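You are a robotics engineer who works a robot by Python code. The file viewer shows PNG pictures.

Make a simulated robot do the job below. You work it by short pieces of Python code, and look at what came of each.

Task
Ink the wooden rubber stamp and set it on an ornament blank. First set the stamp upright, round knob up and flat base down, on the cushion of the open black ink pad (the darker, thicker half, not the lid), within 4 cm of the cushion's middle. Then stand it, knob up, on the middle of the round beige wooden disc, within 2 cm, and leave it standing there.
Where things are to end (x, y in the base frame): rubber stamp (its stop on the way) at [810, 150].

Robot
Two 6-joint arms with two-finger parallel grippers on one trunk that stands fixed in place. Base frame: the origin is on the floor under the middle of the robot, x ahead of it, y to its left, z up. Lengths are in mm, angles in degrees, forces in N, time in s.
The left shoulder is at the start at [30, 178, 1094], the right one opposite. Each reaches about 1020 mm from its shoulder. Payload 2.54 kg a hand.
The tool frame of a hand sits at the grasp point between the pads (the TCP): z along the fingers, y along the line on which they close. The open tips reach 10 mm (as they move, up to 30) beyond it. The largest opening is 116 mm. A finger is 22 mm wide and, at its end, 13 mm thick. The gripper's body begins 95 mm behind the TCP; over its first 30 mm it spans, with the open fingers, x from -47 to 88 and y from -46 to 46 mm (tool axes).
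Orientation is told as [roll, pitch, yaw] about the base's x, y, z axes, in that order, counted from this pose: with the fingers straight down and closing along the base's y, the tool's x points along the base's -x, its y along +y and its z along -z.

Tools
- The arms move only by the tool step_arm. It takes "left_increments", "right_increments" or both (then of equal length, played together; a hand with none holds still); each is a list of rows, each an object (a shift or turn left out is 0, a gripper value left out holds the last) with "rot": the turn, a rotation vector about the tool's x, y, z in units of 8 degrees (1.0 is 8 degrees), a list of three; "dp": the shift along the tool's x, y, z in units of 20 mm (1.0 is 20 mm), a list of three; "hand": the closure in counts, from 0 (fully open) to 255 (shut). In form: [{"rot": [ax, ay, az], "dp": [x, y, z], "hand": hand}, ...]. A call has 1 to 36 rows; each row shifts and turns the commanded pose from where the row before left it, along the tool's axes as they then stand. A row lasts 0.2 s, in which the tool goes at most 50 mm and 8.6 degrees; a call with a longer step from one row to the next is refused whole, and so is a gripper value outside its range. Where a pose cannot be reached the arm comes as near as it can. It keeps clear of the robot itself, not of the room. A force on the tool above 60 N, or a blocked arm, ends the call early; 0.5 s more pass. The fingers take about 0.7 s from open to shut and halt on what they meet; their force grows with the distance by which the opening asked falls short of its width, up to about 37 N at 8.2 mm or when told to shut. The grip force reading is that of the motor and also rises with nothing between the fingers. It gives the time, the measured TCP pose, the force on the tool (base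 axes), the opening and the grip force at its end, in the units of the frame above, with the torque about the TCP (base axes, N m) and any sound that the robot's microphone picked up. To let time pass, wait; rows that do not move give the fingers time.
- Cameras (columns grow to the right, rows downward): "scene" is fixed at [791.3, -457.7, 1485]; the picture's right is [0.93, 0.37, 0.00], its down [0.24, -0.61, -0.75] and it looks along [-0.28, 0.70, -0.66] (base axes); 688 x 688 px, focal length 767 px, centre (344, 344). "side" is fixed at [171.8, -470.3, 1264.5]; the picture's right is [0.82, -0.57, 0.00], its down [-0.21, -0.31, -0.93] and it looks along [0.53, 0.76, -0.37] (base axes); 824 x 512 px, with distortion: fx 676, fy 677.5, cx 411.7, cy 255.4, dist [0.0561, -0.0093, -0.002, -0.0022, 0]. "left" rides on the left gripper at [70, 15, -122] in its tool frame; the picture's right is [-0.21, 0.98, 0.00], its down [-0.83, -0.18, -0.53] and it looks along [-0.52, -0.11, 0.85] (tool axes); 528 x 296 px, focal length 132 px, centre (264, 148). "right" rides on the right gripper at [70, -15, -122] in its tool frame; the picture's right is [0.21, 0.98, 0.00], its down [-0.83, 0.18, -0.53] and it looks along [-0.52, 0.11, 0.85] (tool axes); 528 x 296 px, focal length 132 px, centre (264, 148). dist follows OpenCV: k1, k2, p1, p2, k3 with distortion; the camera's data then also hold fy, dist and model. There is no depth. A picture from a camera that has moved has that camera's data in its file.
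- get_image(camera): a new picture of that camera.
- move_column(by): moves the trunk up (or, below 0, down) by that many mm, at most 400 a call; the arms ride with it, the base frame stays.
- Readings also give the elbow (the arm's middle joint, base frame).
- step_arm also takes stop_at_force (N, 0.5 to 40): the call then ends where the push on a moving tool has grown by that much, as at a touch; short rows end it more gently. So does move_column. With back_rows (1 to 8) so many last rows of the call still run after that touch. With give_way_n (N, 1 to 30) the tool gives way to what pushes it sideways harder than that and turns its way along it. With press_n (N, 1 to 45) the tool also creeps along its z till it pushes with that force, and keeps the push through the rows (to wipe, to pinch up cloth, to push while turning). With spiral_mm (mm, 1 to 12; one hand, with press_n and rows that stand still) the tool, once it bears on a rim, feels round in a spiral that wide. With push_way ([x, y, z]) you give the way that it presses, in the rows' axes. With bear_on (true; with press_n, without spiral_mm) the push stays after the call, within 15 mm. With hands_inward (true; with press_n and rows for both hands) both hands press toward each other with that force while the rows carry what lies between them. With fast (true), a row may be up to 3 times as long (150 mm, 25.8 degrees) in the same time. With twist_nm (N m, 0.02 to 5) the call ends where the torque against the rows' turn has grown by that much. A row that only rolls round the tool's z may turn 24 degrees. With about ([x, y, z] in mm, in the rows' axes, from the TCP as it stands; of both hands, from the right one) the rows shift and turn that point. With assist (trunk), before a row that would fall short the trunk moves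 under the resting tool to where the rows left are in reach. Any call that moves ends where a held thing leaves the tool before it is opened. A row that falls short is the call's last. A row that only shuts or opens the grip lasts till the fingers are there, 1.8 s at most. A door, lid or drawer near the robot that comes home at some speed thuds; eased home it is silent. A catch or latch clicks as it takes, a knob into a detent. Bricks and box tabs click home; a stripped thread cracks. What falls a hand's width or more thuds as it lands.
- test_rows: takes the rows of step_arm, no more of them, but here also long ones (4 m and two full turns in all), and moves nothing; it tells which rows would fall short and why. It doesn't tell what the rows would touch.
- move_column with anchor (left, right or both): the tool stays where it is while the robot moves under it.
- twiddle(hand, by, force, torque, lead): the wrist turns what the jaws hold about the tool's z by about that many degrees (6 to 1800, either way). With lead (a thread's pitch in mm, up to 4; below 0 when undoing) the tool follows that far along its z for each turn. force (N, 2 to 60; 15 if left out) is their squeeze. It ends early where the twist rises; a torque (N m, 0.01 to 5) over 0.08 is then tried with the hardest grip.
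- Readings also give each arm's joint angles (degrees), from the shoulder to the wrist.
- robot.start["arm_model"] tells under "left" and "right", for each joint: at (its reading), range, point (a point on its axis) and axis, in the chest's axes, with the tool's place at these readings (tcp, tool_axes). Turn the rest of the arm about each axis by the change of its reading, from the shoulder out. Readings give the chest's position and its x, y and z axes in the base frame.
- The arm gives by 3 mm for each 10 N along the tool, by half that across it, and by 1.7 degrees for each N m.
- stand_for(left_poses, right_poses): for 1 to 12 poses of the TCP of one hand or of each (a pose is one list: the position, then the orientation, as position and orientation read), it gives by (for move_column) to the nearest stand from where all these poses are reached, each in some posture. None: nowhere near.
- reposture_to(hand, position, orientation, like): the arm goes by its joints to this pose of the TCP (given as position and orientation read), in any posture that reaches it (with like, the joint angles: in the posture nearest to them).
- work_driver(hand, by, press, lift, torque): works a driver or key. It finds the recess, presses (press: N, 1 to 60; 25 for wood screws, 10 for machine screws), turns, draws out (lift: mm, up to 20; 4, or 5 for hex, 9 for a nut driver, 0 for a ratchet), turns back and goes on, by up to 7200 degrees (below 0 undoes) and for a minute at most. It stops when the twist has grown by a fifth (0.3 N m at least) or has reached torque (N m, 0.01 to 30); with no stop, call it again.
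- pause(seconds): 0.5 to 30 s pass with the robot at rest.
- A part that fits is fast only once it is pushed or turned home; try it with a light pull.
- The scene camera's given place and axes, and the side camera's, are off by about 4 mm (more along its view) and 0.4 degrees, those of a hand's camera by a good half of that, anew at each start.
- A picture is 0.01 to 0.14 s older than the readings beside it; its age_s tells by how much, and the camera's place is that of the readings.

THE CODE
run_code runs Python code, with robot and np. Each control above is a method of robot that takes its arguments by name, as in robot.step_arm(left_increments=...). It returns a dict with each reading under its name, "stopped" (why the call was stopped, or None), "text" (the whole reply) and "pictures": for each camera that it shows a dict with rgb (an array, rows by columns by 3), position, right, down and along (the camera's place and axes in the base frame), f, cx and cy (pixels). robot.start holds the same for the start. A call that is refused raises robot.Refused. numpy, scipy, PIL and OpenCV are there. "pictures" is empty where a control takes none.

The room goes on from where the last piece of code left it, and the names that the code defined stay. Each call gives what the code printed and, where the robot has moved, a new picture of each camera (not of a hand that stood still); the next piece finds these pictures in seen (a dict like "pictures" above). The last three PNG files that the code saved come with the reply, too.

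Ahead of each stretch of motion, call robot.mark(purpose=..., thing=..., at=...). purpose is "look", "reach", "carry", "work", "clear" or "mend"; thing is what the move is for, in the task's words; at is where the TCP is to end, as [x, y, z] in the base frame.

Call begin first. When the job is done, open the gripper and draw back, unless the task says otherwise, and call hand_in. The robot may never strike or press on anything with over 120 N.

Request:
begin()

```text
The code runs in /workdir/runs/start0.
clock: 0.0
left_position: [480.9, 338.9, 1069.2]
left_orientation: [0.1, 0.1, 0.0]
left_wrist_force: [0.0, 0.0, 0.5]
left_wrist_torque: [-0.01, 0.01, 0.0]
left_width: 116.0
left_grip_force: 0.0
left_joint angles: [19.6, 12.1, 0.0, 112.1, 0.0, 89.9, -19.6]
left_elbow: [101.3, 203.6, 1441.4]
right_position: [462.8, -157.3, 1112.4]
right_orientation: [-0.1, 0.0, 0.0]
right_wrist_force: [-0.6, 0.6, -0.4]
right_wrist_torque: [-0.01, 0.02, 0.0]
right_width: 115.8
right_grip_force: 0.1
right_joint angles: [-2.8, 2.3, 0.0, 105.4, 0.0, 89.9, 2.8]
right_elbow: [45.1, -178.5, 1446.8]
trunk travel left (down, up): [-142.0, 398.0]
chest position: [2.9, 0.4, 1092.0]
chest axes: [[1.0, -0.0002, -0.0023], [0.0002, 1.0, -0.0005], [0.0023, 0.0005, 1.0]]
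at 0 s; pictures: scene, right, left, side
```

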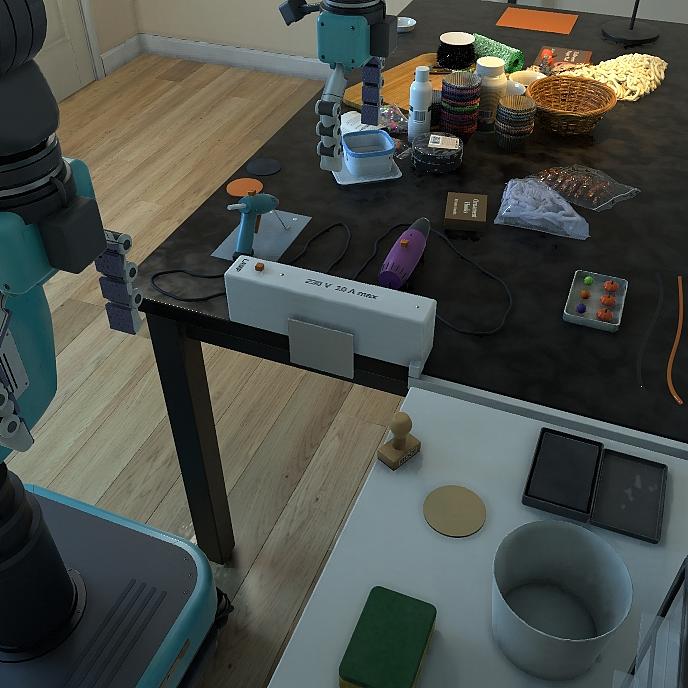

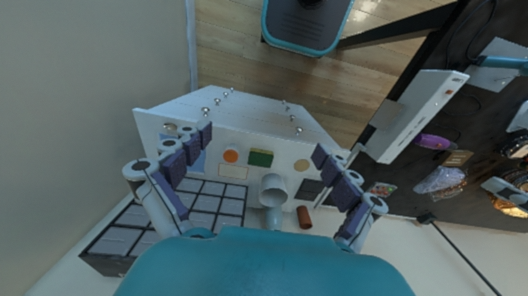

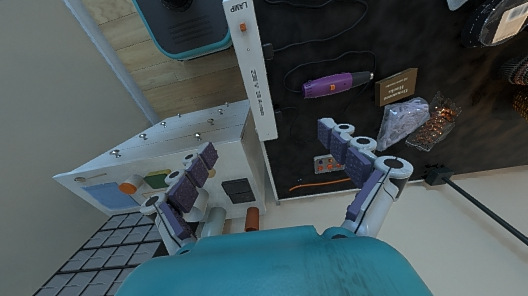

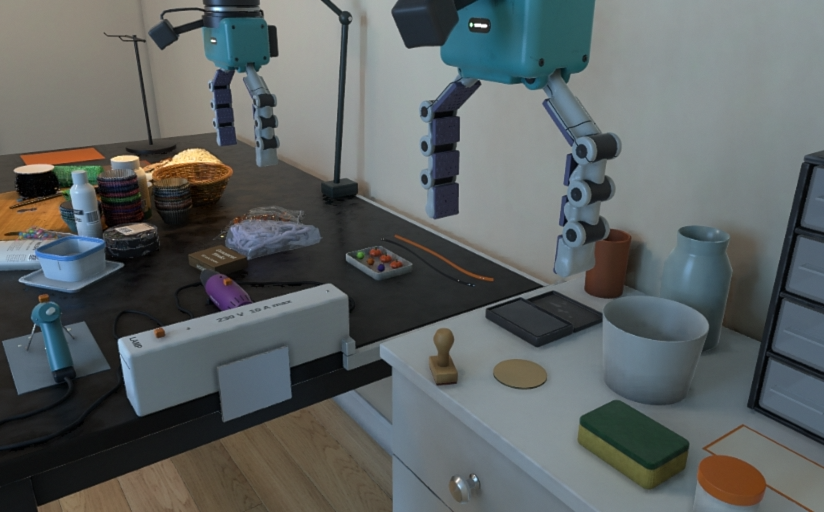

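```python
from PIL import Image
import cv2
S=robot.start
print(S.keys())
P=S['pictures']
for k,v in P.items():
    print(k,{a:(b if a!='rgb' else b.shape) for a,b in v.items()})
print(S['arm_model'])
def crop(p,box,s,name):
    im=Image.fromarray(p['rgb']).crop(box); im=im.resize((im.width*s,im.height*s),Image.BICUBIC); im.save(name)
crop(P['scene'],(360,390,688,570),4,'a.png')
crop(P['side'],(400,270,640,410),5,'b.png')
```

```text
dict_keys(['stopped', 'text', 'clock', 'left_position', 'left_orientation', 'left_wrist_force', 'left_wrist_torque', 'left_width', 'left_grip_force', 'left_joint angles', 'left_elbow', 'right_position', 'right_orientation', 'right_wrist_force', 'right_wrist_torque', 'right_width', 'right_grip_force', 'right_joint angles', 'right_elbow', 'trunk travel left (down, up)', 'chest position', 'chest axes', 'pictures', 'arm_model'])
scene {'position': array([ 791.3, -457.7, 1485. ]), 'right': array([0.9302, 0.367 , 0.    ]), 'down': array([ 0.2417, -0.6126, -0.7525]), 'along': array([-0.2762,  0.7   , -0.6586]), 'f': 767.0, 'cx': 344.0, 'cy': 344.0, 'age_s': 0.078, 'rgb': (688, 688, 3)}
right {'position': array([ 392.8, -173.5, 1235.1]), 'right': array([-2.135e-01,  9.770e-01, -5.000e-04]), 'down': array([0.8267, 0.181 , 0.5327]), 'along': array([ 0.5206,  0.1133, -0.8463]), 'f': 132.3, 'cx': 264.0, 'cy': 148.0, 'age_s': 0.045, 'rgb': (296, 528, 3)}
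left {'position': array([ 411.9,  353.7, 1190.4]), 'right': array([ 2.152e-01,  9.765e-01, -9.000e-04]), 'down': array([ 0.8255, -0.1813,  0.5344]), 'along': array([ 0.5217, -0.1157, -0.8453]), 'f': 132.3, 'cx': 264.0, 'cy': 148.0, 'age_s': 0.047, 'rgb': (296, 528, 3)}
side {'position': array([ 171.8, -470.3, 1264.5]), 'right': array([ 0.8225, -0.5688,  0.    ]), 'down': array([-0.212 , -0.3066, -0.9279]), 'along': array([ 0.5278,  0.7632, -0.3728]), 'f': 676.0, 'cx': 411.7, 'cy': 255.4, 'fy': 677.5, 'dist': array([ 0.0561, -0.0093, -0.002 , -0.0022,  0.    ]), 'model': 'radial', 'age_s': 0.073, 'rgb': (512, 824, 3)}
{'left': {'at': [19.62, 12.06, 0.0, 112.09, 0.01, 89.91, -19.63], 'range': [[-129.0, 129.0], [-52.0, 84.0], [0.0, 0.0], [28.0, 167.0], [-164.0, 164.0], [-115.0, 115.0], [-172.0, 172.0]], 'point': [[27.9, 177.7, -162.3], [27.5, 177.6, 1.5], [48.1, 185.0, 105.3], [96.3, 202.3, 347.4], [381.4, 303.9, 225.4], [475.6, 337.5, 225.6], [475.9, 337.5, 160.6]], 'axis': [[-0.0023, -0.0005, 1.0], [0.0, 0.0, 0.0], [0.0, 0.0, 0.0], [0.0, 0.0, 0.0], [-0.9419, -0.3358, -0.0023], [-0.3358, 0.9419, -0.0005], [-0.0038, -0.0008, 1.0]], 'slides': [False, False, False, False, False, False, False], 'tcp': [476.5, 337.7, -19.4], 'tool_axes': [[-1.0, 0.0001, -0.0038], [0.0001, 1.0, 0.0008], [0.0038, 0.0008, -1.0]]}, 'right': {'at': [-2.76, 2.35, 0.0, 105.4, -0.04, 89.9, 2.8], 'range': [[-129.0, 129.0], [-52.0, 84.0], [0.0, 0.0], [28.0, 167.0], [-164.0, 164.0], [-115.0, 115.0], [-172.0, 172.0]], 'point': [[27.9, -178.6, -162.5], [27.5, -178.6, 1.3], [31.6, -178.5, 107.3], [41.1, -178.1, 354.6], [355.7, -162.9, 268.7], [455.5, -158.1, 268.9], [455.8, -158.1, 203.9]], 'axis': [[0.0023, 0.0005, -1.0], [0.0, 0.0, 0.0], [0.0, 0.0, 0.0], [0.0, 0.0, 0.0], [0.9988, 0.0481, 0.0023], [-0.0481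, 0.9988, -0.0004], [0.004, -0.0002, -1.0]], 'slides': [False, False, False, False, False, False, False], 'tcp': [456.5, -158.2, 23.9], 'tool_axes': [[-1.0, 0.0006, -0.004], [0.0006, 1.0, -0.0002], [0.004, -0.0002, -1.0]]}}
at 0 s; pictures: a.png, b.png
```

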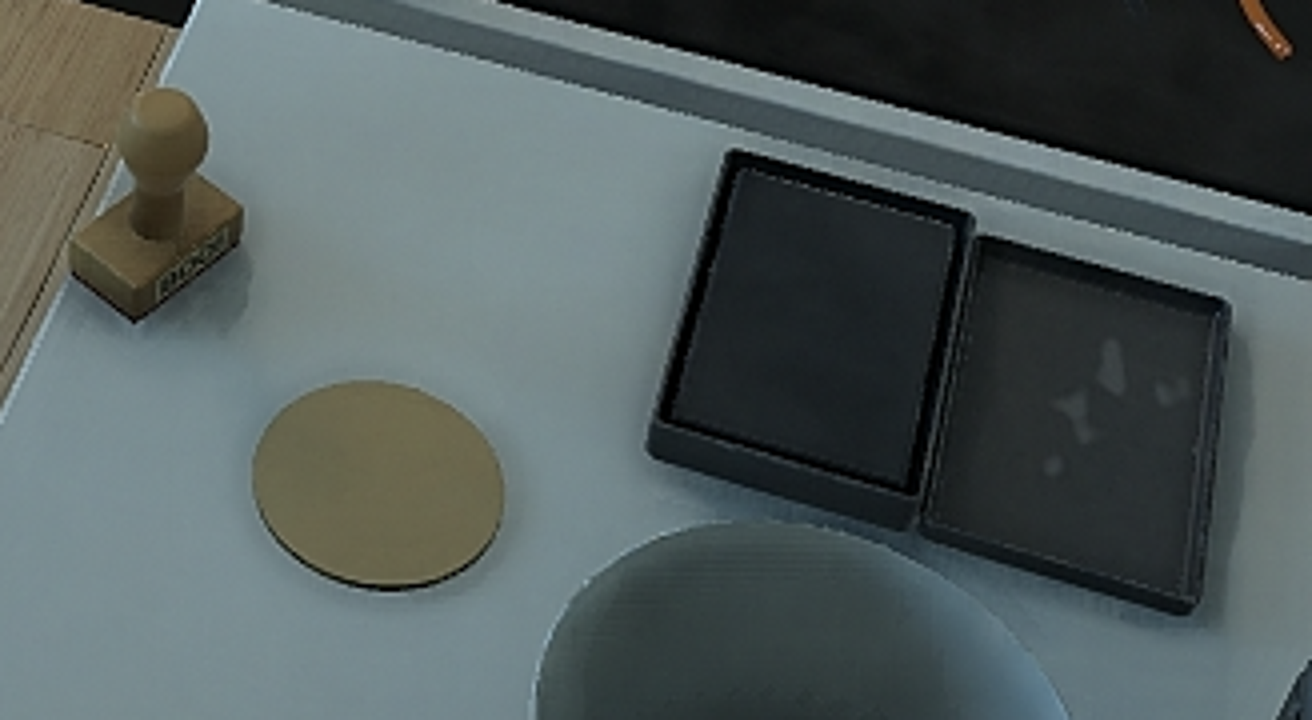

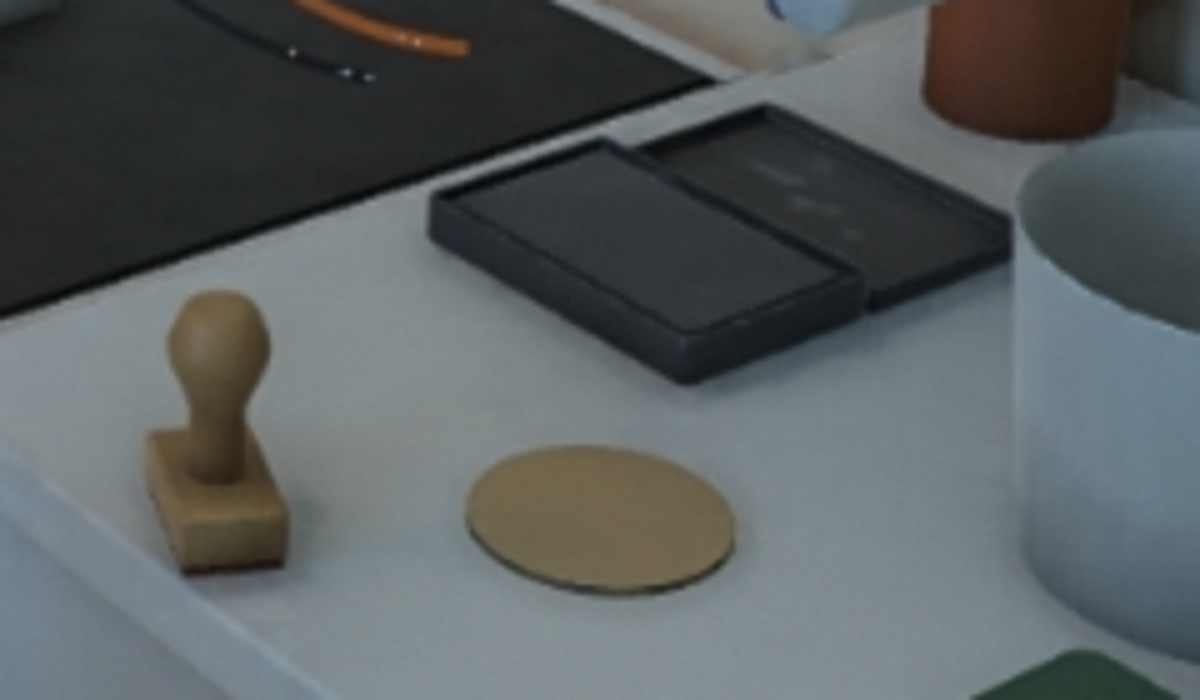

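```python
def ray(p,u,v):
    if 'dist' in p:
        K=np.array([[p['f'],0,p['cx']],[0,p['fy'],p['cy']],[0,0,1]])
        x,y=cv2.undistortPoints(np.array([[[u,v]]],float),K,np.array(p['dist']))[0,0]
    else:
        x=(u-p['cx'])/p['f']; y=(v-p['cy'])/p['f']
    d=np.array(p['along'])+x*np.array(p['right'])+y*np.array(p['down'])
    return np.array(p['position'],float),d/np.linalg.norm(d)
def tri(*rs):
    A=np.zeros((3,3));b=np.zeros(3)
    for o,d in rs:
        M=np.eye(3)-np.outer(d,d);A+=M;b+=M@o
    x=np.linalg.solve(A,b)
    return x,[round(float(np.linalg.norm(np.cross(x-o,d))),1) for o,d in rs]
def onz(r,z):
    o,d=r; return o+d*(z-o[2])/d[2]
def proj(p,X):
    X=np.array(X,float)-np.array(p['position']); c=np.array([X@p['right'],X@p['down'],X@p['along']])
    if 'dist' in p:
        K=np.array([[p['f'],0,p['cx']],[0,p['fy'],p['cy']],[0,0,1]])
        return cv2.projectPoints(c[None],np.zeros(3),np.zeros(3),K,np.array(p['dist']))[0][0,0]
    return np.array([p['cx']+p['f']*c[0]/c[2],p['cy']+p['f']*c[1]/c[2]])
np.set_printoptions(precision=1,suppress=True)
# pixel centres: use continuous coordinates
sc=lambda x,y:ray(P['scene'],360+x/4,390+y/4)
sd=lambda x,y:ray(P['side'],400+x/5,270+y/5)
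pairs={'knob':((163,132),(219,342)),'disc':((378,483),(601,517)),
'pad FL(top)':((730,150),(432,195)),'pad near (top)':((652,420),(686,339)),'pad NR top':((918,497),(862,272)),'pad FR top':((974,213),(606,139)),
'pad near bottom':((650,455),(686,384)),'lid far':((1230,300),(765,104)),
'st top near R':((135,289),(288,512)),'st top near L':((70,241),(182,522)),'st bot R':((135,322),(285,568)),'st far L':((183,165),(148,433))}
for k,(a,b) in pairs.items(): print(k,*tri(sc(*a),sd(*b)))
crop(P['scene'],(365,400,435,480),12,'a.png')
crop(P['side'],(415,320,475,392),13,'b.png')
```

```text
knob [632.1 120.6 849. ] [3.5, 3.5]
disc [715.1  65.5 796.9] [3.8, 3.8]
pad FL(top) [781.9 211.1 810.4] [3.9, 3.9]
pad near (top) [780.6 102.8 811.1] [4.0, 4.0]
pad NR top [852.  104.8 809.6] [4.0, 4.0]
pad FR top [853.  212.1 809.7] [3.3, 3.3]
pad near bottom [782.3 103.  796.4] [4.1, 4.1]
lid far [926.6 214.9 800.7] [3.9, 3.9]
st top near R [634.6  93.8 812.1] [3.9, 3.9]
st top near L [610.8 105.5 811.1] [4.5, 4.5]
st bot R [634.9  95.2 795.5] [3.5, 3.5]
st far L [631.4 147.9 808.9] [4.7, 4.7]
at 0 s; pictures: a.png, b.png
```

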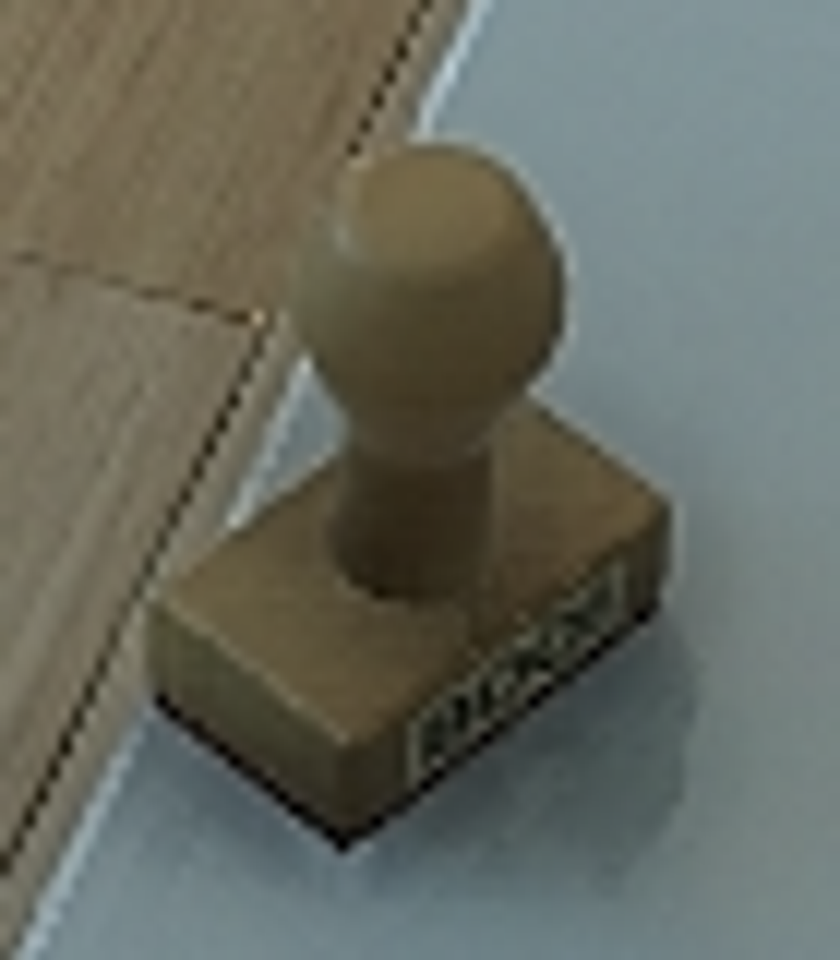

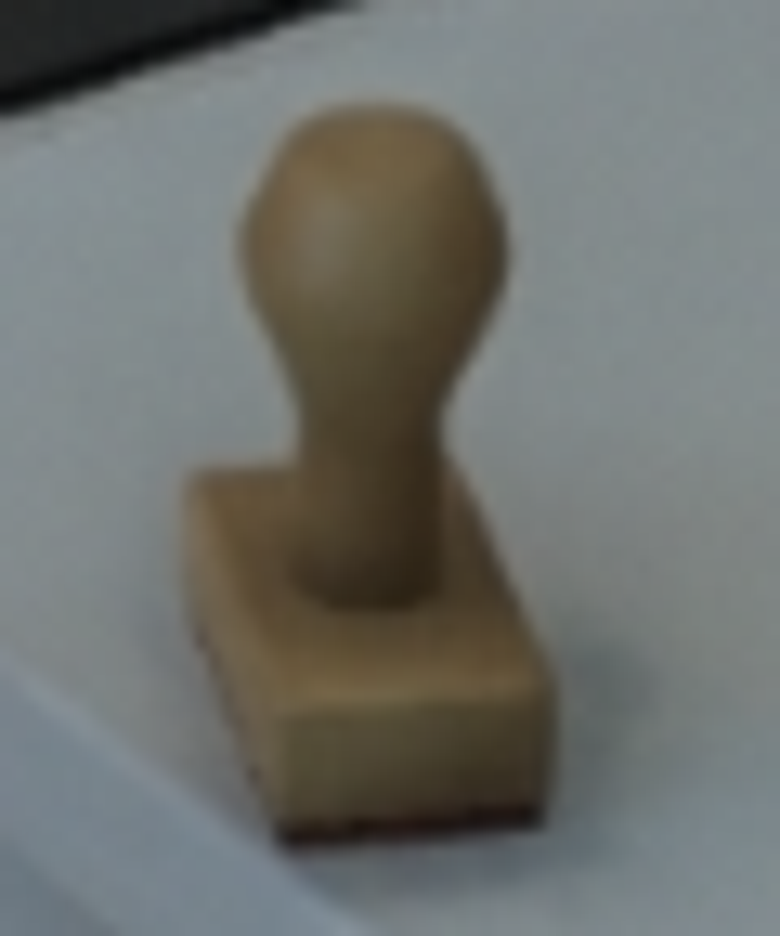

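```python
from scipy.spatial.transform import Rotation as Rot, Slerp
from PIL import ImageDraw
R0=np.diag([-1.,1,-1])
def Rm(o): return Rot.from_euler('xyz',o,degrees=True).as_matrix()@R0
def over(p,box,s,pts):
    im=Image.fromarray(p['rgb']).crop(box); im=im.resize((im.width*s,im.height*s),Image.BICUBIC)
    d=ImageDraw.Draw(im)
    for X in pts:
        u,v=proj(p,X); u=(u-box[0])*s; v=(v-box[1])*s
        d.ellipse((u-2,v-2,u+2,v+2),fill=(255,0,0))
    return im
tips=[]
for h in('left','right'):
    R=Rm(S[h+'_orientation']);t=np.array(S[h+'_position'])
    for sx in(-11,11):
        for sy in(-58,58): tips.append(t+R@[sx,sy,10])
W=Image.new('RGB',(1500,1000))
W.paste(over(P['scene'],(300,60,400,190),4,tips),(0,0))
W.paste(over(P['scene'],(0,220,160,470),4,tips),(400,0))
W.paste(over(P['side'],(195,70,295,180),4,tips),(0,540))
W.save('a.png')
over(P['side'],(400,70,640,300),4,tips).save('b.png')
over(P['left'],(120,80,440,260),4,tips[:4]+[[632,120.6,849],[715,65.5,797],[817,157.5,810]]).save('c.png')
print('strip corner',tri(ray(P['scene'],436,300),ray(P['side'],331,283)),tri(ray(P['scene'],424,324),ray(P['side'],348,295)))
for pitch in (0,-10,-15,-20,-25,-30):
    print(pitch,robot.stand_for(left_poses=[[628,120,860,0,pitch,-15],[810,155,875,0,pitch,0],[810,155,915,0,pitch,0],[710,65,863,0,pitch,0]]))
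```

```text
strip corner (array([602.7, 362.4, 842.4]), [4.2, 4.2]) (array([602. , 308.5, 842.6]), [5.3, 5.3])
0 {'stopped': None, 'text': 'by: None', 'by': None, 'pictures': {}}
-10 {'stopped': None, 'text': 'by: None', 'by': None, 'pictures': {}}
-15 {'stopped': None, 'text': 'by: 0.0', 'by': 0.0, 'pictures': {}}
-20 {'stopped': None, 'text': 'by: 0.0', 'by': 0.0, 'pictures': {}}
-25 {'stopped': None, 'text': 'by: 0.0', 'by': 0.0, 'pictures': {}}
-30 {'stopped': None, 'text': 'by: 0.0', 'by': 0.0, 'pictures': {}}
at 0 s; pictures: scene, side, a.png, b.png, c.png
```

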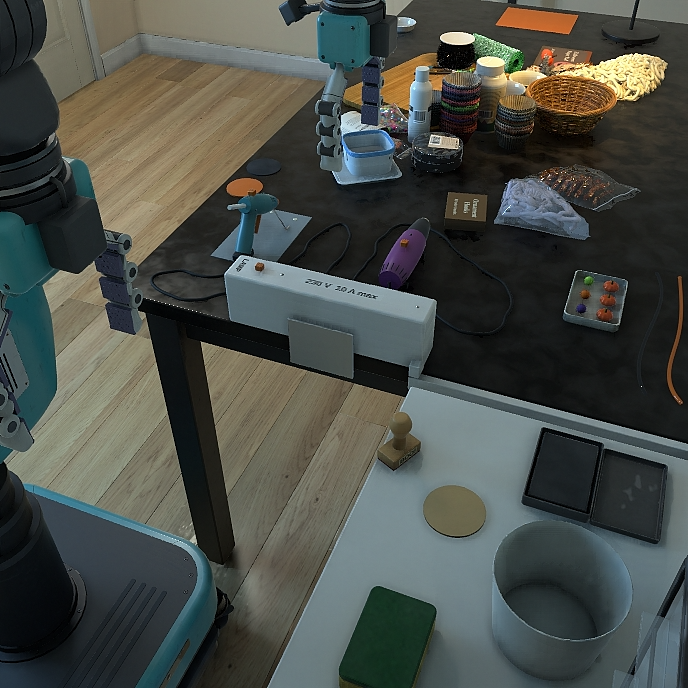

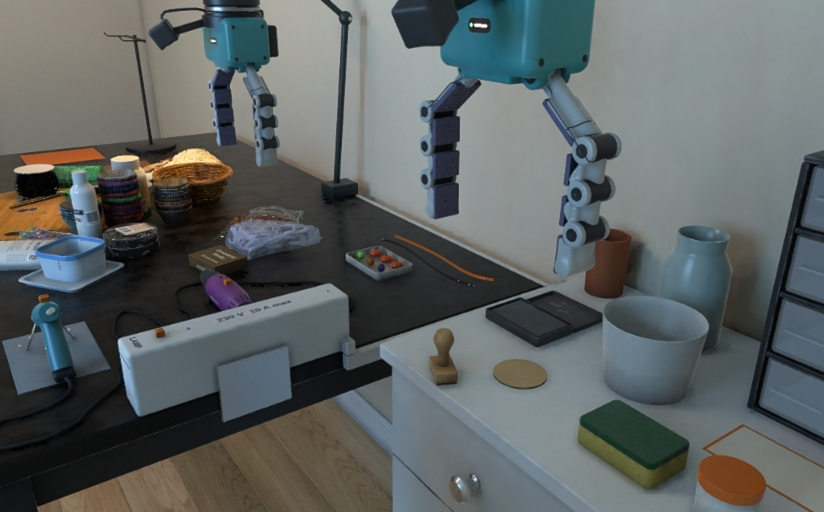

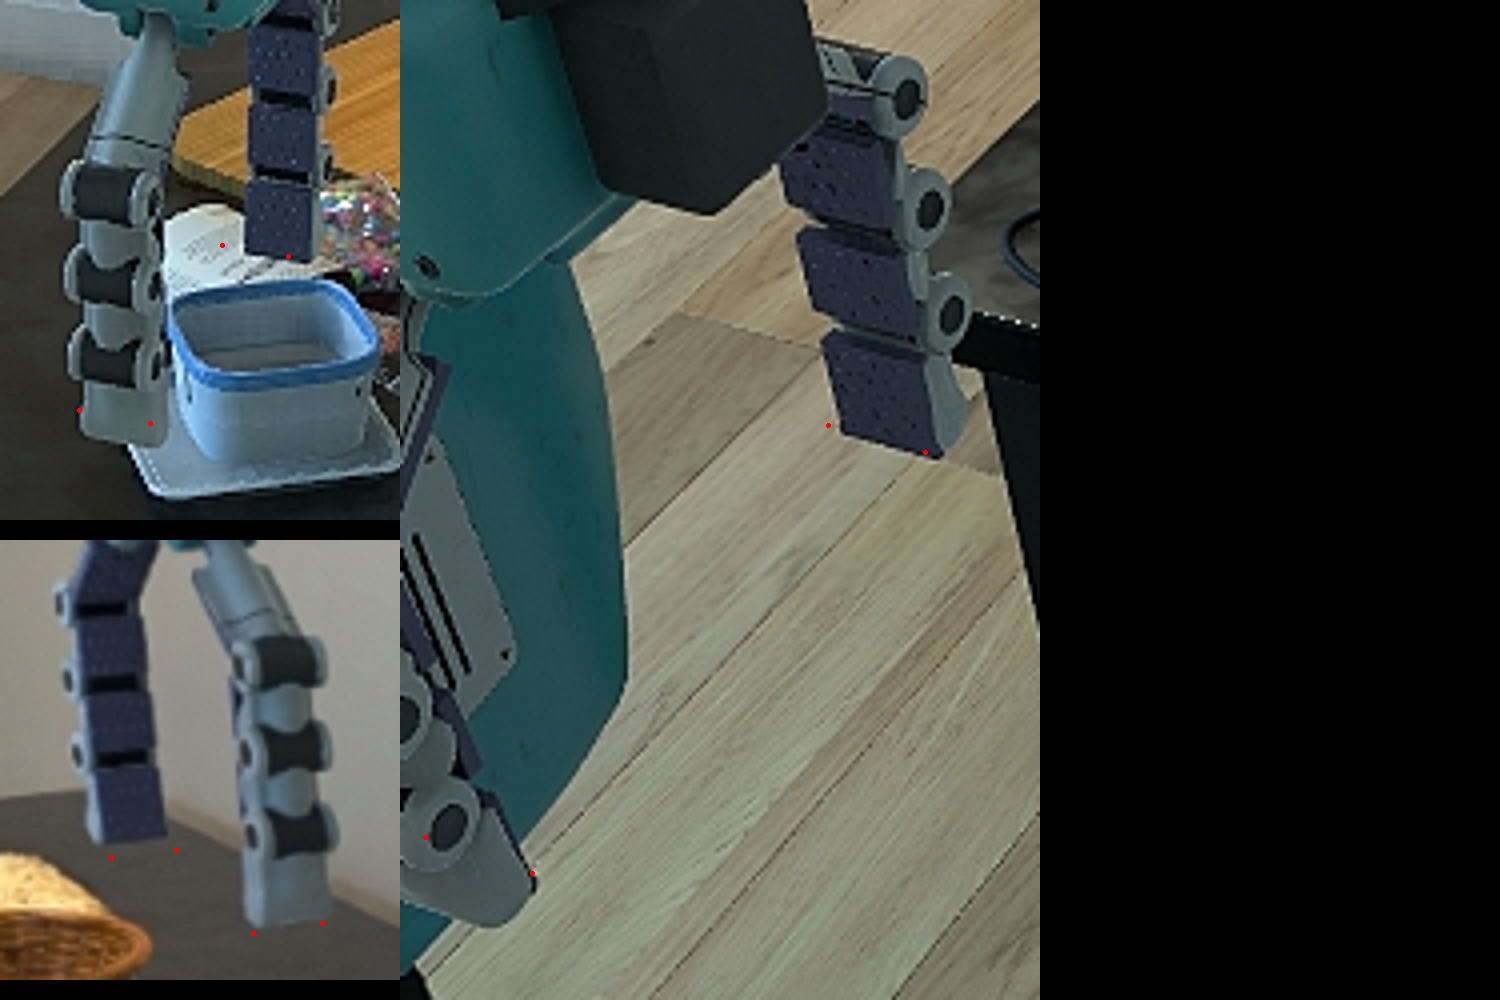

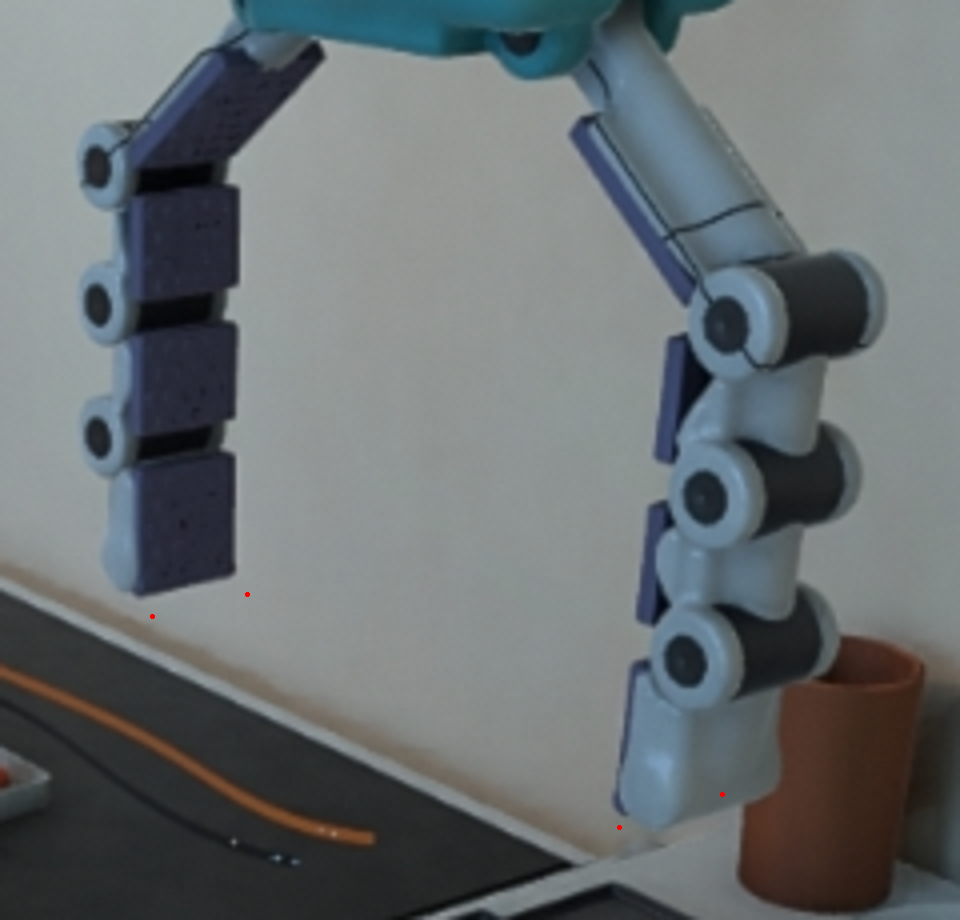

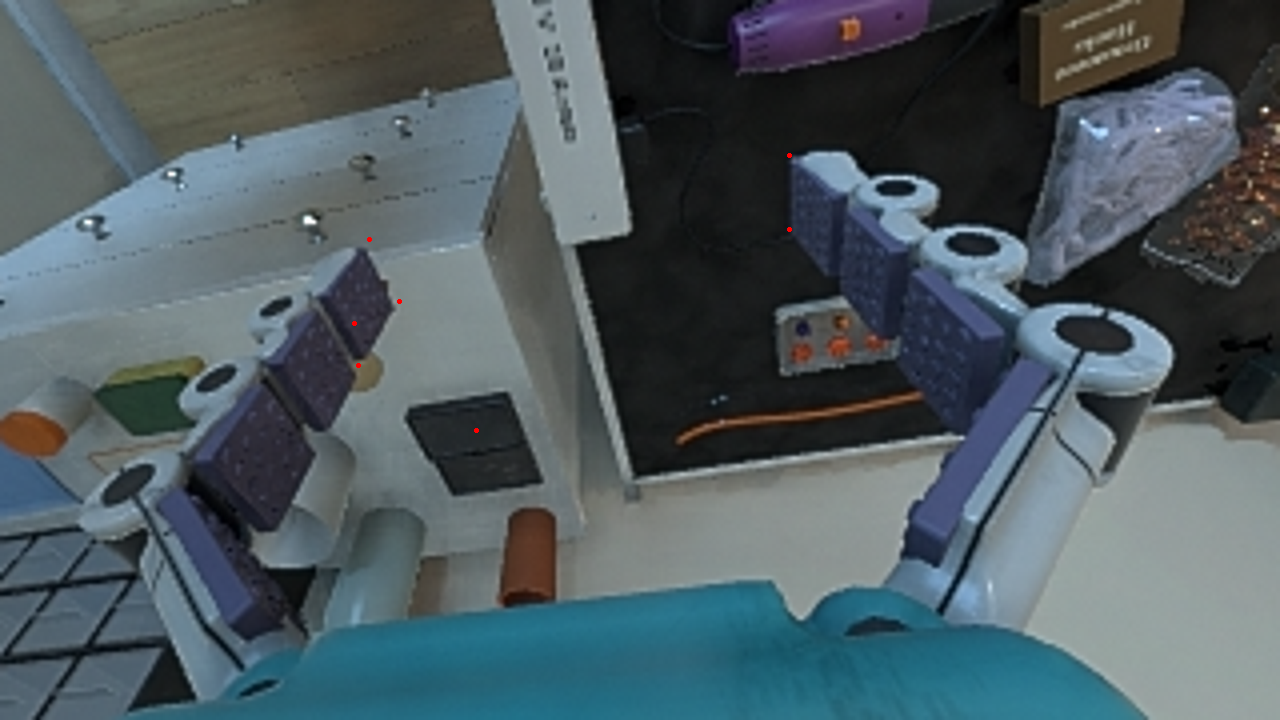

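```python
from scipy.optimize import least_squares
def adj(p,x):
    q=dict(p); B=np.array([p['right'],p['down'],p['along']]).T
    B2=B@Rot.from_rotvec(np.radians(x[3:])).as_matrix()
    q['position']=np.array(p['position'])+B@x[:3]; q['right'],q['down'],q['along']=B2.T
    return q
def tip(h,sx,sy): return np.array(S[h+'_position'])+Rm(S[h+'_orientation'])@[sx,sy,10]
known=[('scene',P['scene'],tip('left',11,58),(300+245/4,60+252/4)),('scene',P['scene'],tip('left',-11,58),(300+311/4,60+263/4)),
('scene',P['scene'],tip('right',11,58),(440/4,220+432/4)),('scene',P['scene'],tip('right',-11,58),(539/4,220+459/4)),
('side',P['side'],tip('left',11,58),(195+104/4,70+303/4)),('side',P['side'],tip('left',-11,58),(195+167/4,70+296/4)),
('side',P['side'],tip('right',11,58),(400+139/4,70+594/4)),('side',P['side'],tip('right',-11,58),(400+234/4,70+573/4))]
obs=[]
for k,(a,b) in pairs.items():
    obs+= [('scene',P['scene'],k,(360+a[0]/4,390+a[1]/4)),('side',P['side'],k,(400+b[0]/5,270+b[1]/5))]
cams=['scene','side','left']
def ba(obs,known):
    names=list(pairs)
    x0=np.r_[np.zeros(18),np.concatenate([tri(sc(*pairs[k][0]),sd(*pairs[k][1]))[0] for k in names])]
    sig=np.r_[[3,3,6,.3,.3,.3]*2,[2,2,3,.2,.2,.2]]
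    def f(x):
        r=list(x[:18]/sig)
        for c,p,X,uv in known: i=cams.index(c); r+=list((proj(adj(p,x[6*i:6*i+6]),X)-uv)/1.5)
        for c,p,k,uv in obs: i=cams.index(c); j=names.index(k); r+=list((proj(adj(p,x[6*i:6*i+6]),x[18+3*j:21+3*j])-uv)/0.6)
        return np.array(r)
    s=least_squares(f,x0)
    print('cost',s.cost); print(np.round(s.x[:18].reshape(3,6),2).tolist())
    pts={k:s.x[18+3*j:21+3*j] for j,k in enumerate(names)}
    for k in pts: print(k,pts[k])
    return {c:s.x[6*i:6*i+6] for i,c in enumerate(cams)},pts
C,pts=ba(obs,known)

def rows_from(p0,Ra,poses,hands=None):
    rows=[];p=np.array(p0,float);R=Ra
    for i,(q,Q) in enumerate(poses):
        r={'dp':(R.T@(q-p)/20).tolist(),'rot':(np.degrees(Rot.from_matrix(R.T@Q).as_rotvec())/8).tolist()}
        if hands is not None and hands[i] is not None: r['hand']=int(round(hands[i]))
        rows.append(r);p=np.array(q,float);R=Q
    return rows
from math import comb
def bez(ctrl,Ra,Rb,n,ease=True):
    ctrl=np.array(ctrl,float);m=len(ctrl)-1
    sl=Slerp([0,1],Rot.from_matrix([Ra,Rb]));out=[]
    for i in range(1,n+1):
        t=i/n
        if ease: t=t*t*(3-2*t)
        out.append((sum(comb(m,k)*t**k*(1-t)**(m-k)*ctrl[k] for k in range(m+1)),sl(t).as_matrix()))
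    return out
Rg=Rm([0,-22,-24]); Rp=Rm([0,-22,0])
p0=np.array(S['left_position']);Ra=Rm(S['left_orientation'])
pre=pts['knob']-Rg[:,2]*70
print(pre)
path=bez([p0,pre-Rg[:,2]*70,pre],Ra,Rg,12)
rows=rows_from(p0,Ra,path,np.linspace(0,125,13)[1:])
print(robot.test_rows(left_increments=rows)['text'])
g=pts['knob']-Rg[:,2]*10
full=path+[(g,Rg),(g+[0,0,50],Rg),(np.array([811,157,905.]),Rp),(np.array([811,157,870.]),Rp),(np.array([811,157,905.]),Rp),(np.array([710,65,890.]),Rp),(np.array([710,65,858.]),Rp),(np.array([670,65,980.]),Rp)]
print(robot.test_rows(left_increments=rows_from(p0,Ra,full))['text'])
```

```text
cost 5.959140554462499
[[-0.44, 0.29, 4.23, 0.17, -0.32, -0.01], [2.13, 3.42, 0.29, -0.05, 0.04, -0.16], [0.0, -0.0, -0.0, -0.0, 0.0, 0.0]]
knob [628.1 114.4 852.1]
disc [710.2  59.8 800.8]
pad FL(top) [775.8 203.3 814.4]
pad near (top) [774.9  96.6 814.9]
pad NR top [845.4  98.4 813.6]
pad FR top [845.8 204.2 814.2]
pad near bottom [776.5  96.7 800.4]
lid far [918.3 206.7 805.4]
st top near R [630.5  87.8 815.7]
st top near L [607.   99.3 814.6]
st bot R [630.8  89.  799.3]
st far L [627.2 141.1 812.5]
[604.2 125.1 917. ]
every row is in reach
every row is in reach
at 0 s; pictures: scene, side
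```

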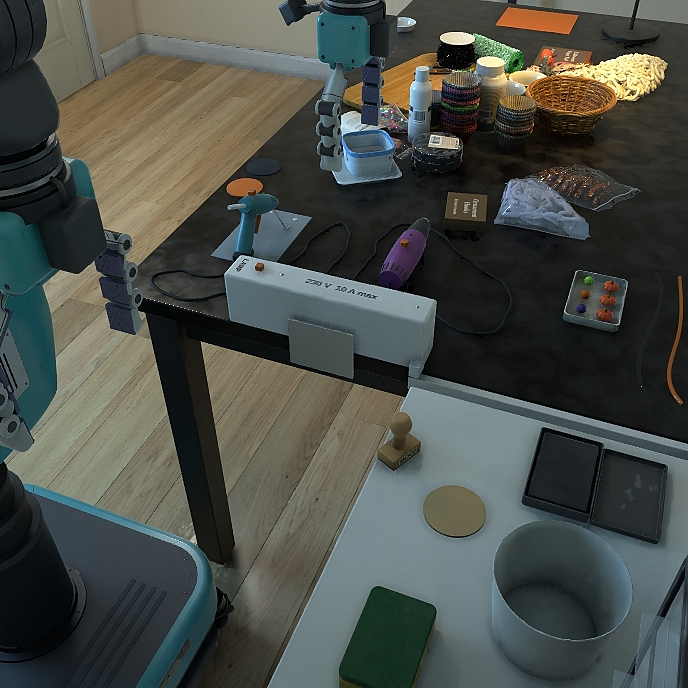

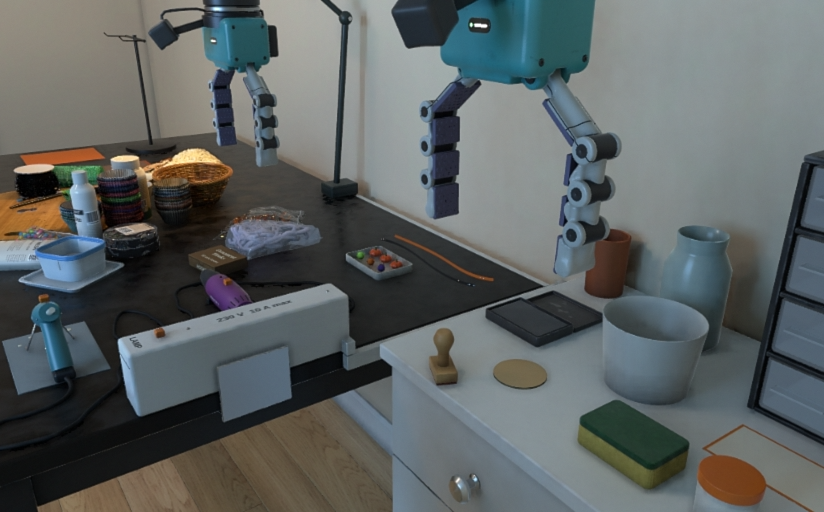

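```python
robot.mark(purpose='reach',thing='wooden rubber stamp',at=[float(v) for v in g])
r=robot.step_arm(left_increments=rows)
print(r['text'])
cmd=(pre.copy(),Rg)
```

```text
clock: 3.5
left_position: [604.9, 124.3, 918.2]
left_orientation: [-0.1, -22.0, -24.1]
left_wrist_force: [0.9, 0.1, -0.2]
left_wrist_torque: [0.0, 0.0, 0.01]
left_width: 59.3
left_grip_force: 0.0
left_joint angles: [-1.8, 30.4, 0.0, 140.1, 8.8, 69.6, -23.9]
left_elbow: [206.5, 171.8, 1398.1]
right_position: [463.0, -157.7, 1111.9]
right_orientation: [-0.1, 0.1, 0.0]
right_wrist_force: [0.8, -0.1, -0.1]
right_wrist_torque: [-0.03, 0.0, 0.0]
right_width: 115.8
right_grip_force: 0.0
right_joint angles: [-2.8, 2.4, 0.0, 105.5, -0.1, 89.9, 2.8]
right_elbow: [42.5, -177.1, 1447.0]
left joints allow a turn about the tool's z of: [140.0, -190.0]
trunk travel left (down, up): [-142.0, 398.0]
chest position: [3.2, -0.1, 1092.0]
chest axes: [[1.0, 0.0, -0.0026], [0.0, 1.0, 0.0], [0.0026, 0.0, 1.0]]
at 4 s; pictures: scene, left, side
```

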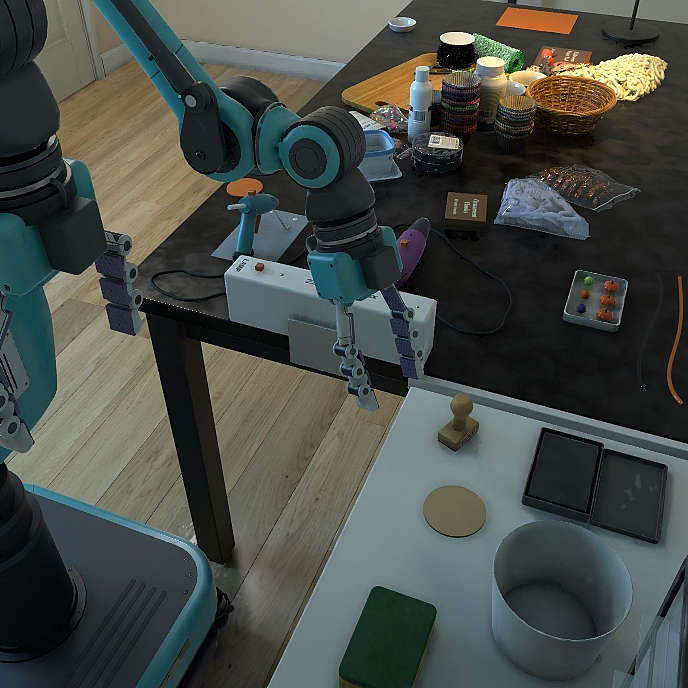

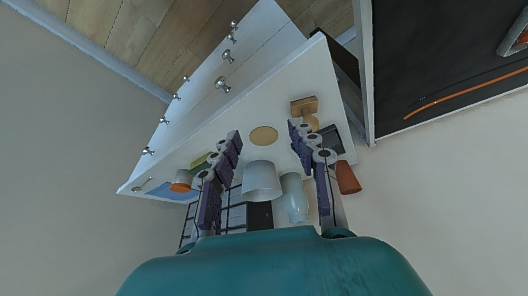

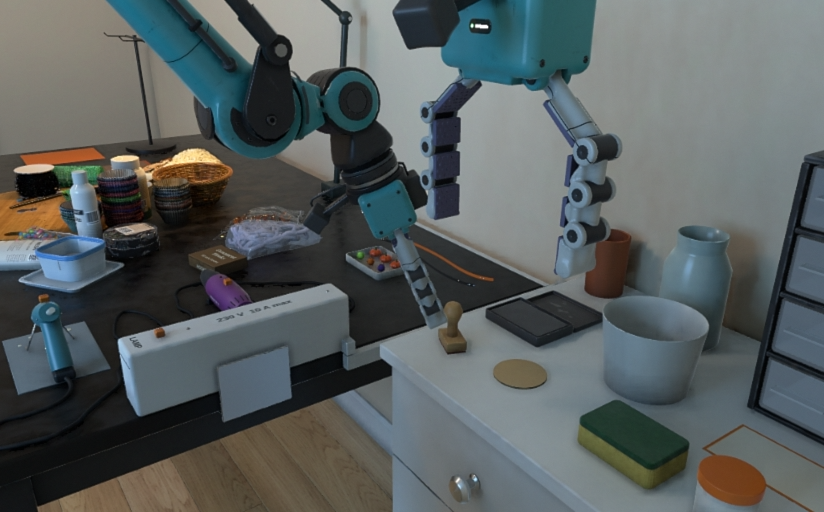

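```python
Q1=dict(seen)
Q={c:robot.get_image(camera=c)['pictures'][c] for c in ('scene','side','left')}
def cr(p,box,s): 
    im=Image.fromarray(p['rgb']).crop(box); return im.resize((im.width*s,im.height*s),Image.BICUBIC)
W=Image.new('RGB',(1400,800));W.paste(cr(Q['scene'],(425,385,495,465),10),(0,0));W.paste(cr(Q1['scene'],(425,385,495,465),10),(700,0));W.save('a.png')
cr(Q['side'],(410,280,490,360),12).save('b.png')
cr(Q['left'],(215,80,355,170),9).save('c.png')
```

```text
at 4 s; pictures: a.png, b.png, c.png
```

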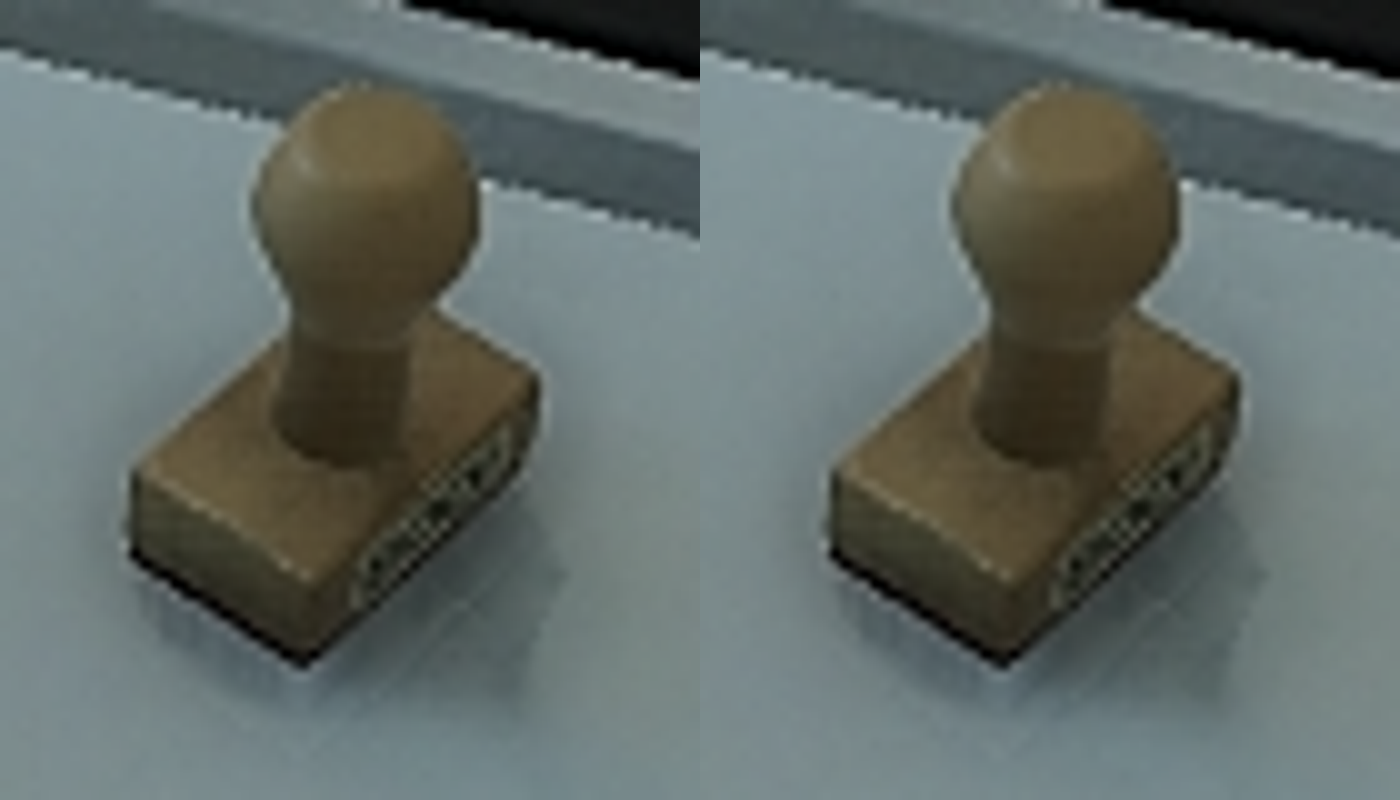

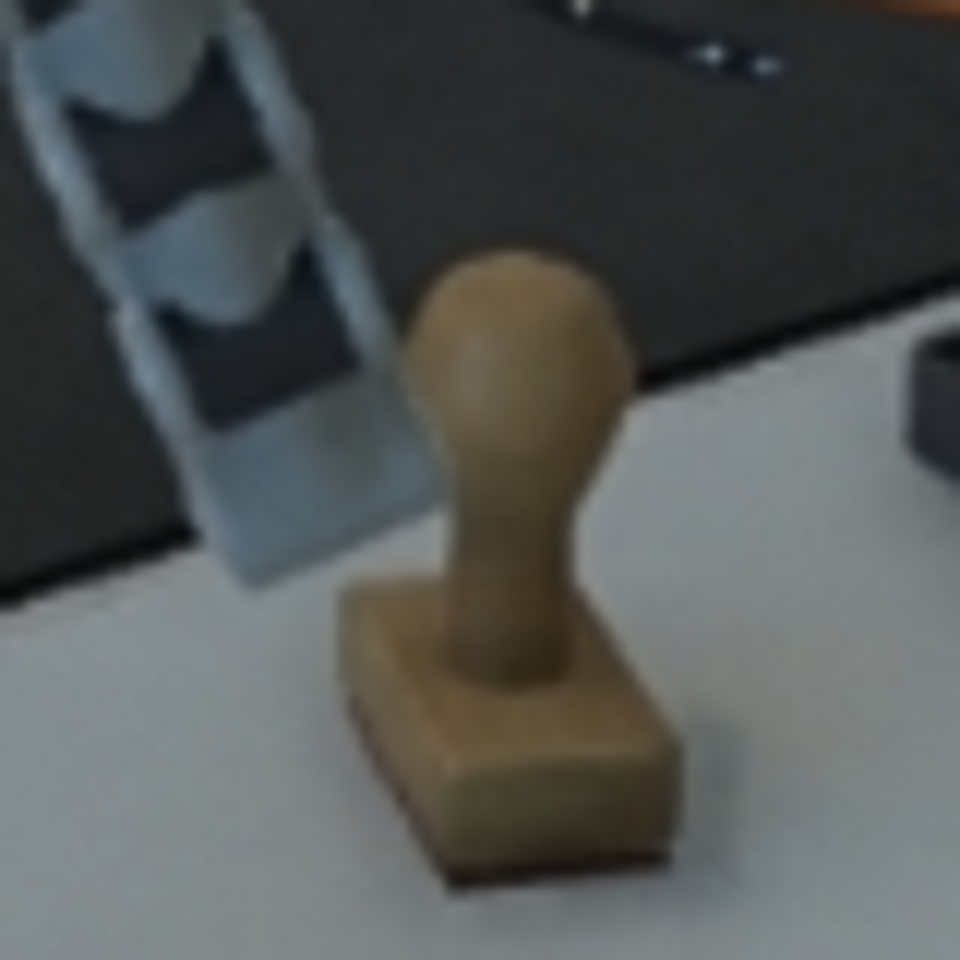

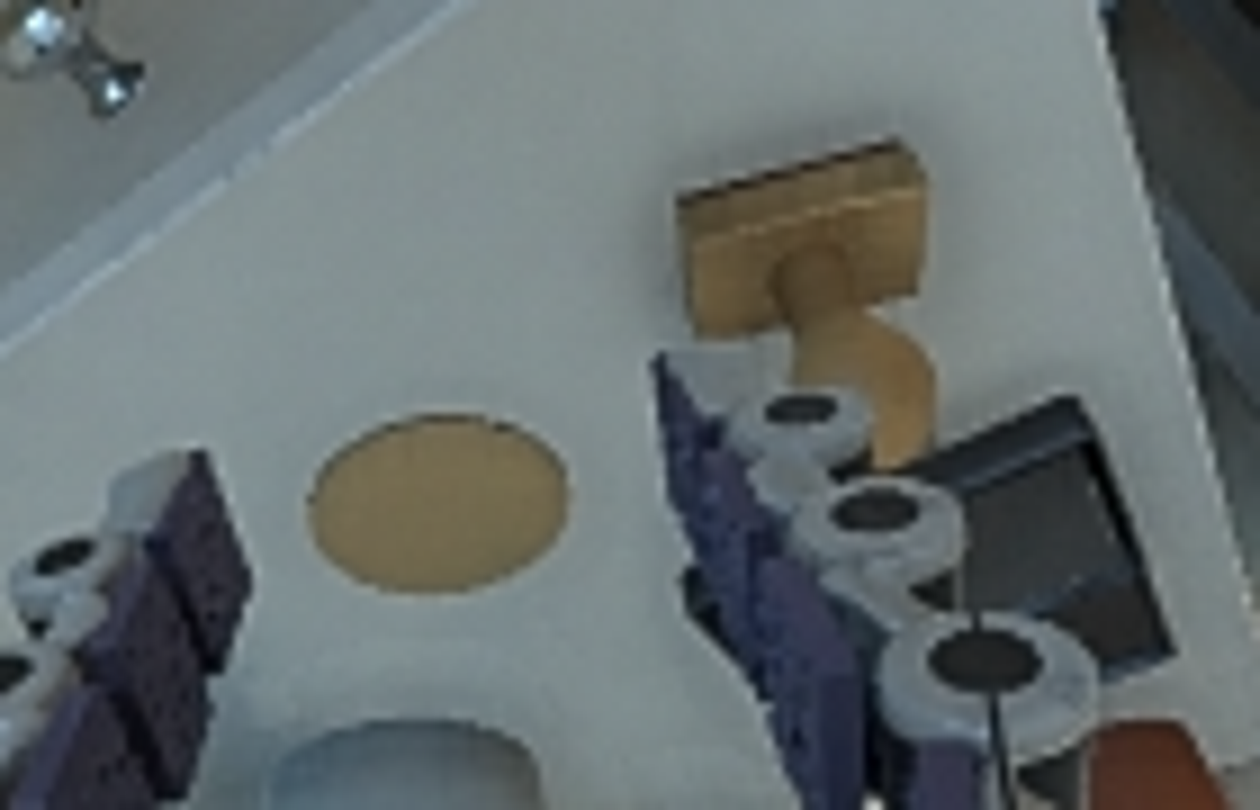

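```python
A={c:adj(Q[c],C[c]) for c in Q}
s1=lambda x,y:ray(A['scene'],425+x/10,385+y/10)
s2=lambda x,y:ray(A['side'],410+x/12,280+y/12)
s3=lambda x,y:ray(A['left'],215+x/9,80+y/9)
print('knob',*tri(s1(366,203),s2(520,368)))
print('top nearL',*tri(s1(133,470),s2(447,768),s3(690,242)),*tri(s1(133,470),s2(447,768)))
print('bot nearL',*tri(s1(128,555),s2(449,892),s3(678,203)),*tri(s1(128,555),s2(449,892)))
print('top nearR',*tri(s1(310,585),s2(680,745)))
print('bot nearR',*tri(s1(305,670),s2(672,865)))
print('top farL',*tri(s2(343,587),s3(926,182)))
print('top farR',*tri(s1(540,370),s3(919,293)))
for nm,uv,z in(('bl',(678,203),799.5),('br',(897,140),799.5),('tl',(690,242),815),('tr',(926,182),815),('tfr',(919,293),815),('disc',(439,506),802),('disc',(439,506),800)): print(nm,onz(s3(*uv),z))
# finger tips at this opening in tool frame
Rn=Rm(r['left_orientation']);tn=np.array(r['left_position'])
for uv,y in(((203,451),-29.6),((657,355),29.6),((252,578),-29.6)):
    o,d=s3(*uv);o=Rn.T@(o-tn);d=Rn.T@d; print('tip',o+d*(y-o[1])/d[1], o+d*(11-o[0])/d[0],o+d*(-11-o[0])/d[0])
for uv in((250,590),(445,495),(215,432)):
    o,d=s2(*uv);o=Rn.T@(o-tn);d=Rn.T@d; print('tip side',o+d*(-38-o[1])/d[1])
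```

```text
knob [684.  166.3 852.6] [0.2, 0.2]
top nearL [663.7 151.1 815.3] [0.4, 0.6, 0.4] [663.7 151.6 814.8] [0.4, 0.4]
bot nearL [664.5 150.9 800.4] [0.1, 1.1, 1.2] [664.2 151.8 799.2] [0.1, 0.1]
top nearR [688.  140.9 815.3] [0.0, 0.0]
bot nearR [688.5 142.2 799.3] [0.0, 0.0]
top farL [680.  192.6 815.1] [0.4, 0.4]
top farR [704.5 182.9 816.6] [0.4, 0.4]
bl [666.7 150.5 799.5]
br [681.2 191.6 799.5]
tl [664.4 150.9 815. ]
tr [680.7 192.6 815. ]
tfr [706.6 183.2 815. ]
disc [708.1  60.3 802. ]
disc [710.1  59.1 800. ]
tip [ 12.8 -29.6  20.2] [ 11.  -31.   24.8] [-11.  -48.2  79.8]
tip [15.1 29.6 15.6] [11.  30.7 25.8] [-11.   36.5  81.3]
tip [ -8.  -29.6  22. ] [ 11.  -18.7 -13.4] [-11.  -31.3  27.5]
tip side [ 11.3 -38.   28.9]
tip side [ -9.8 -38.   28.2]
tip side [  8.2 -38.   11.4]
at 4 s; pictures: none, as the robot has not moved
```

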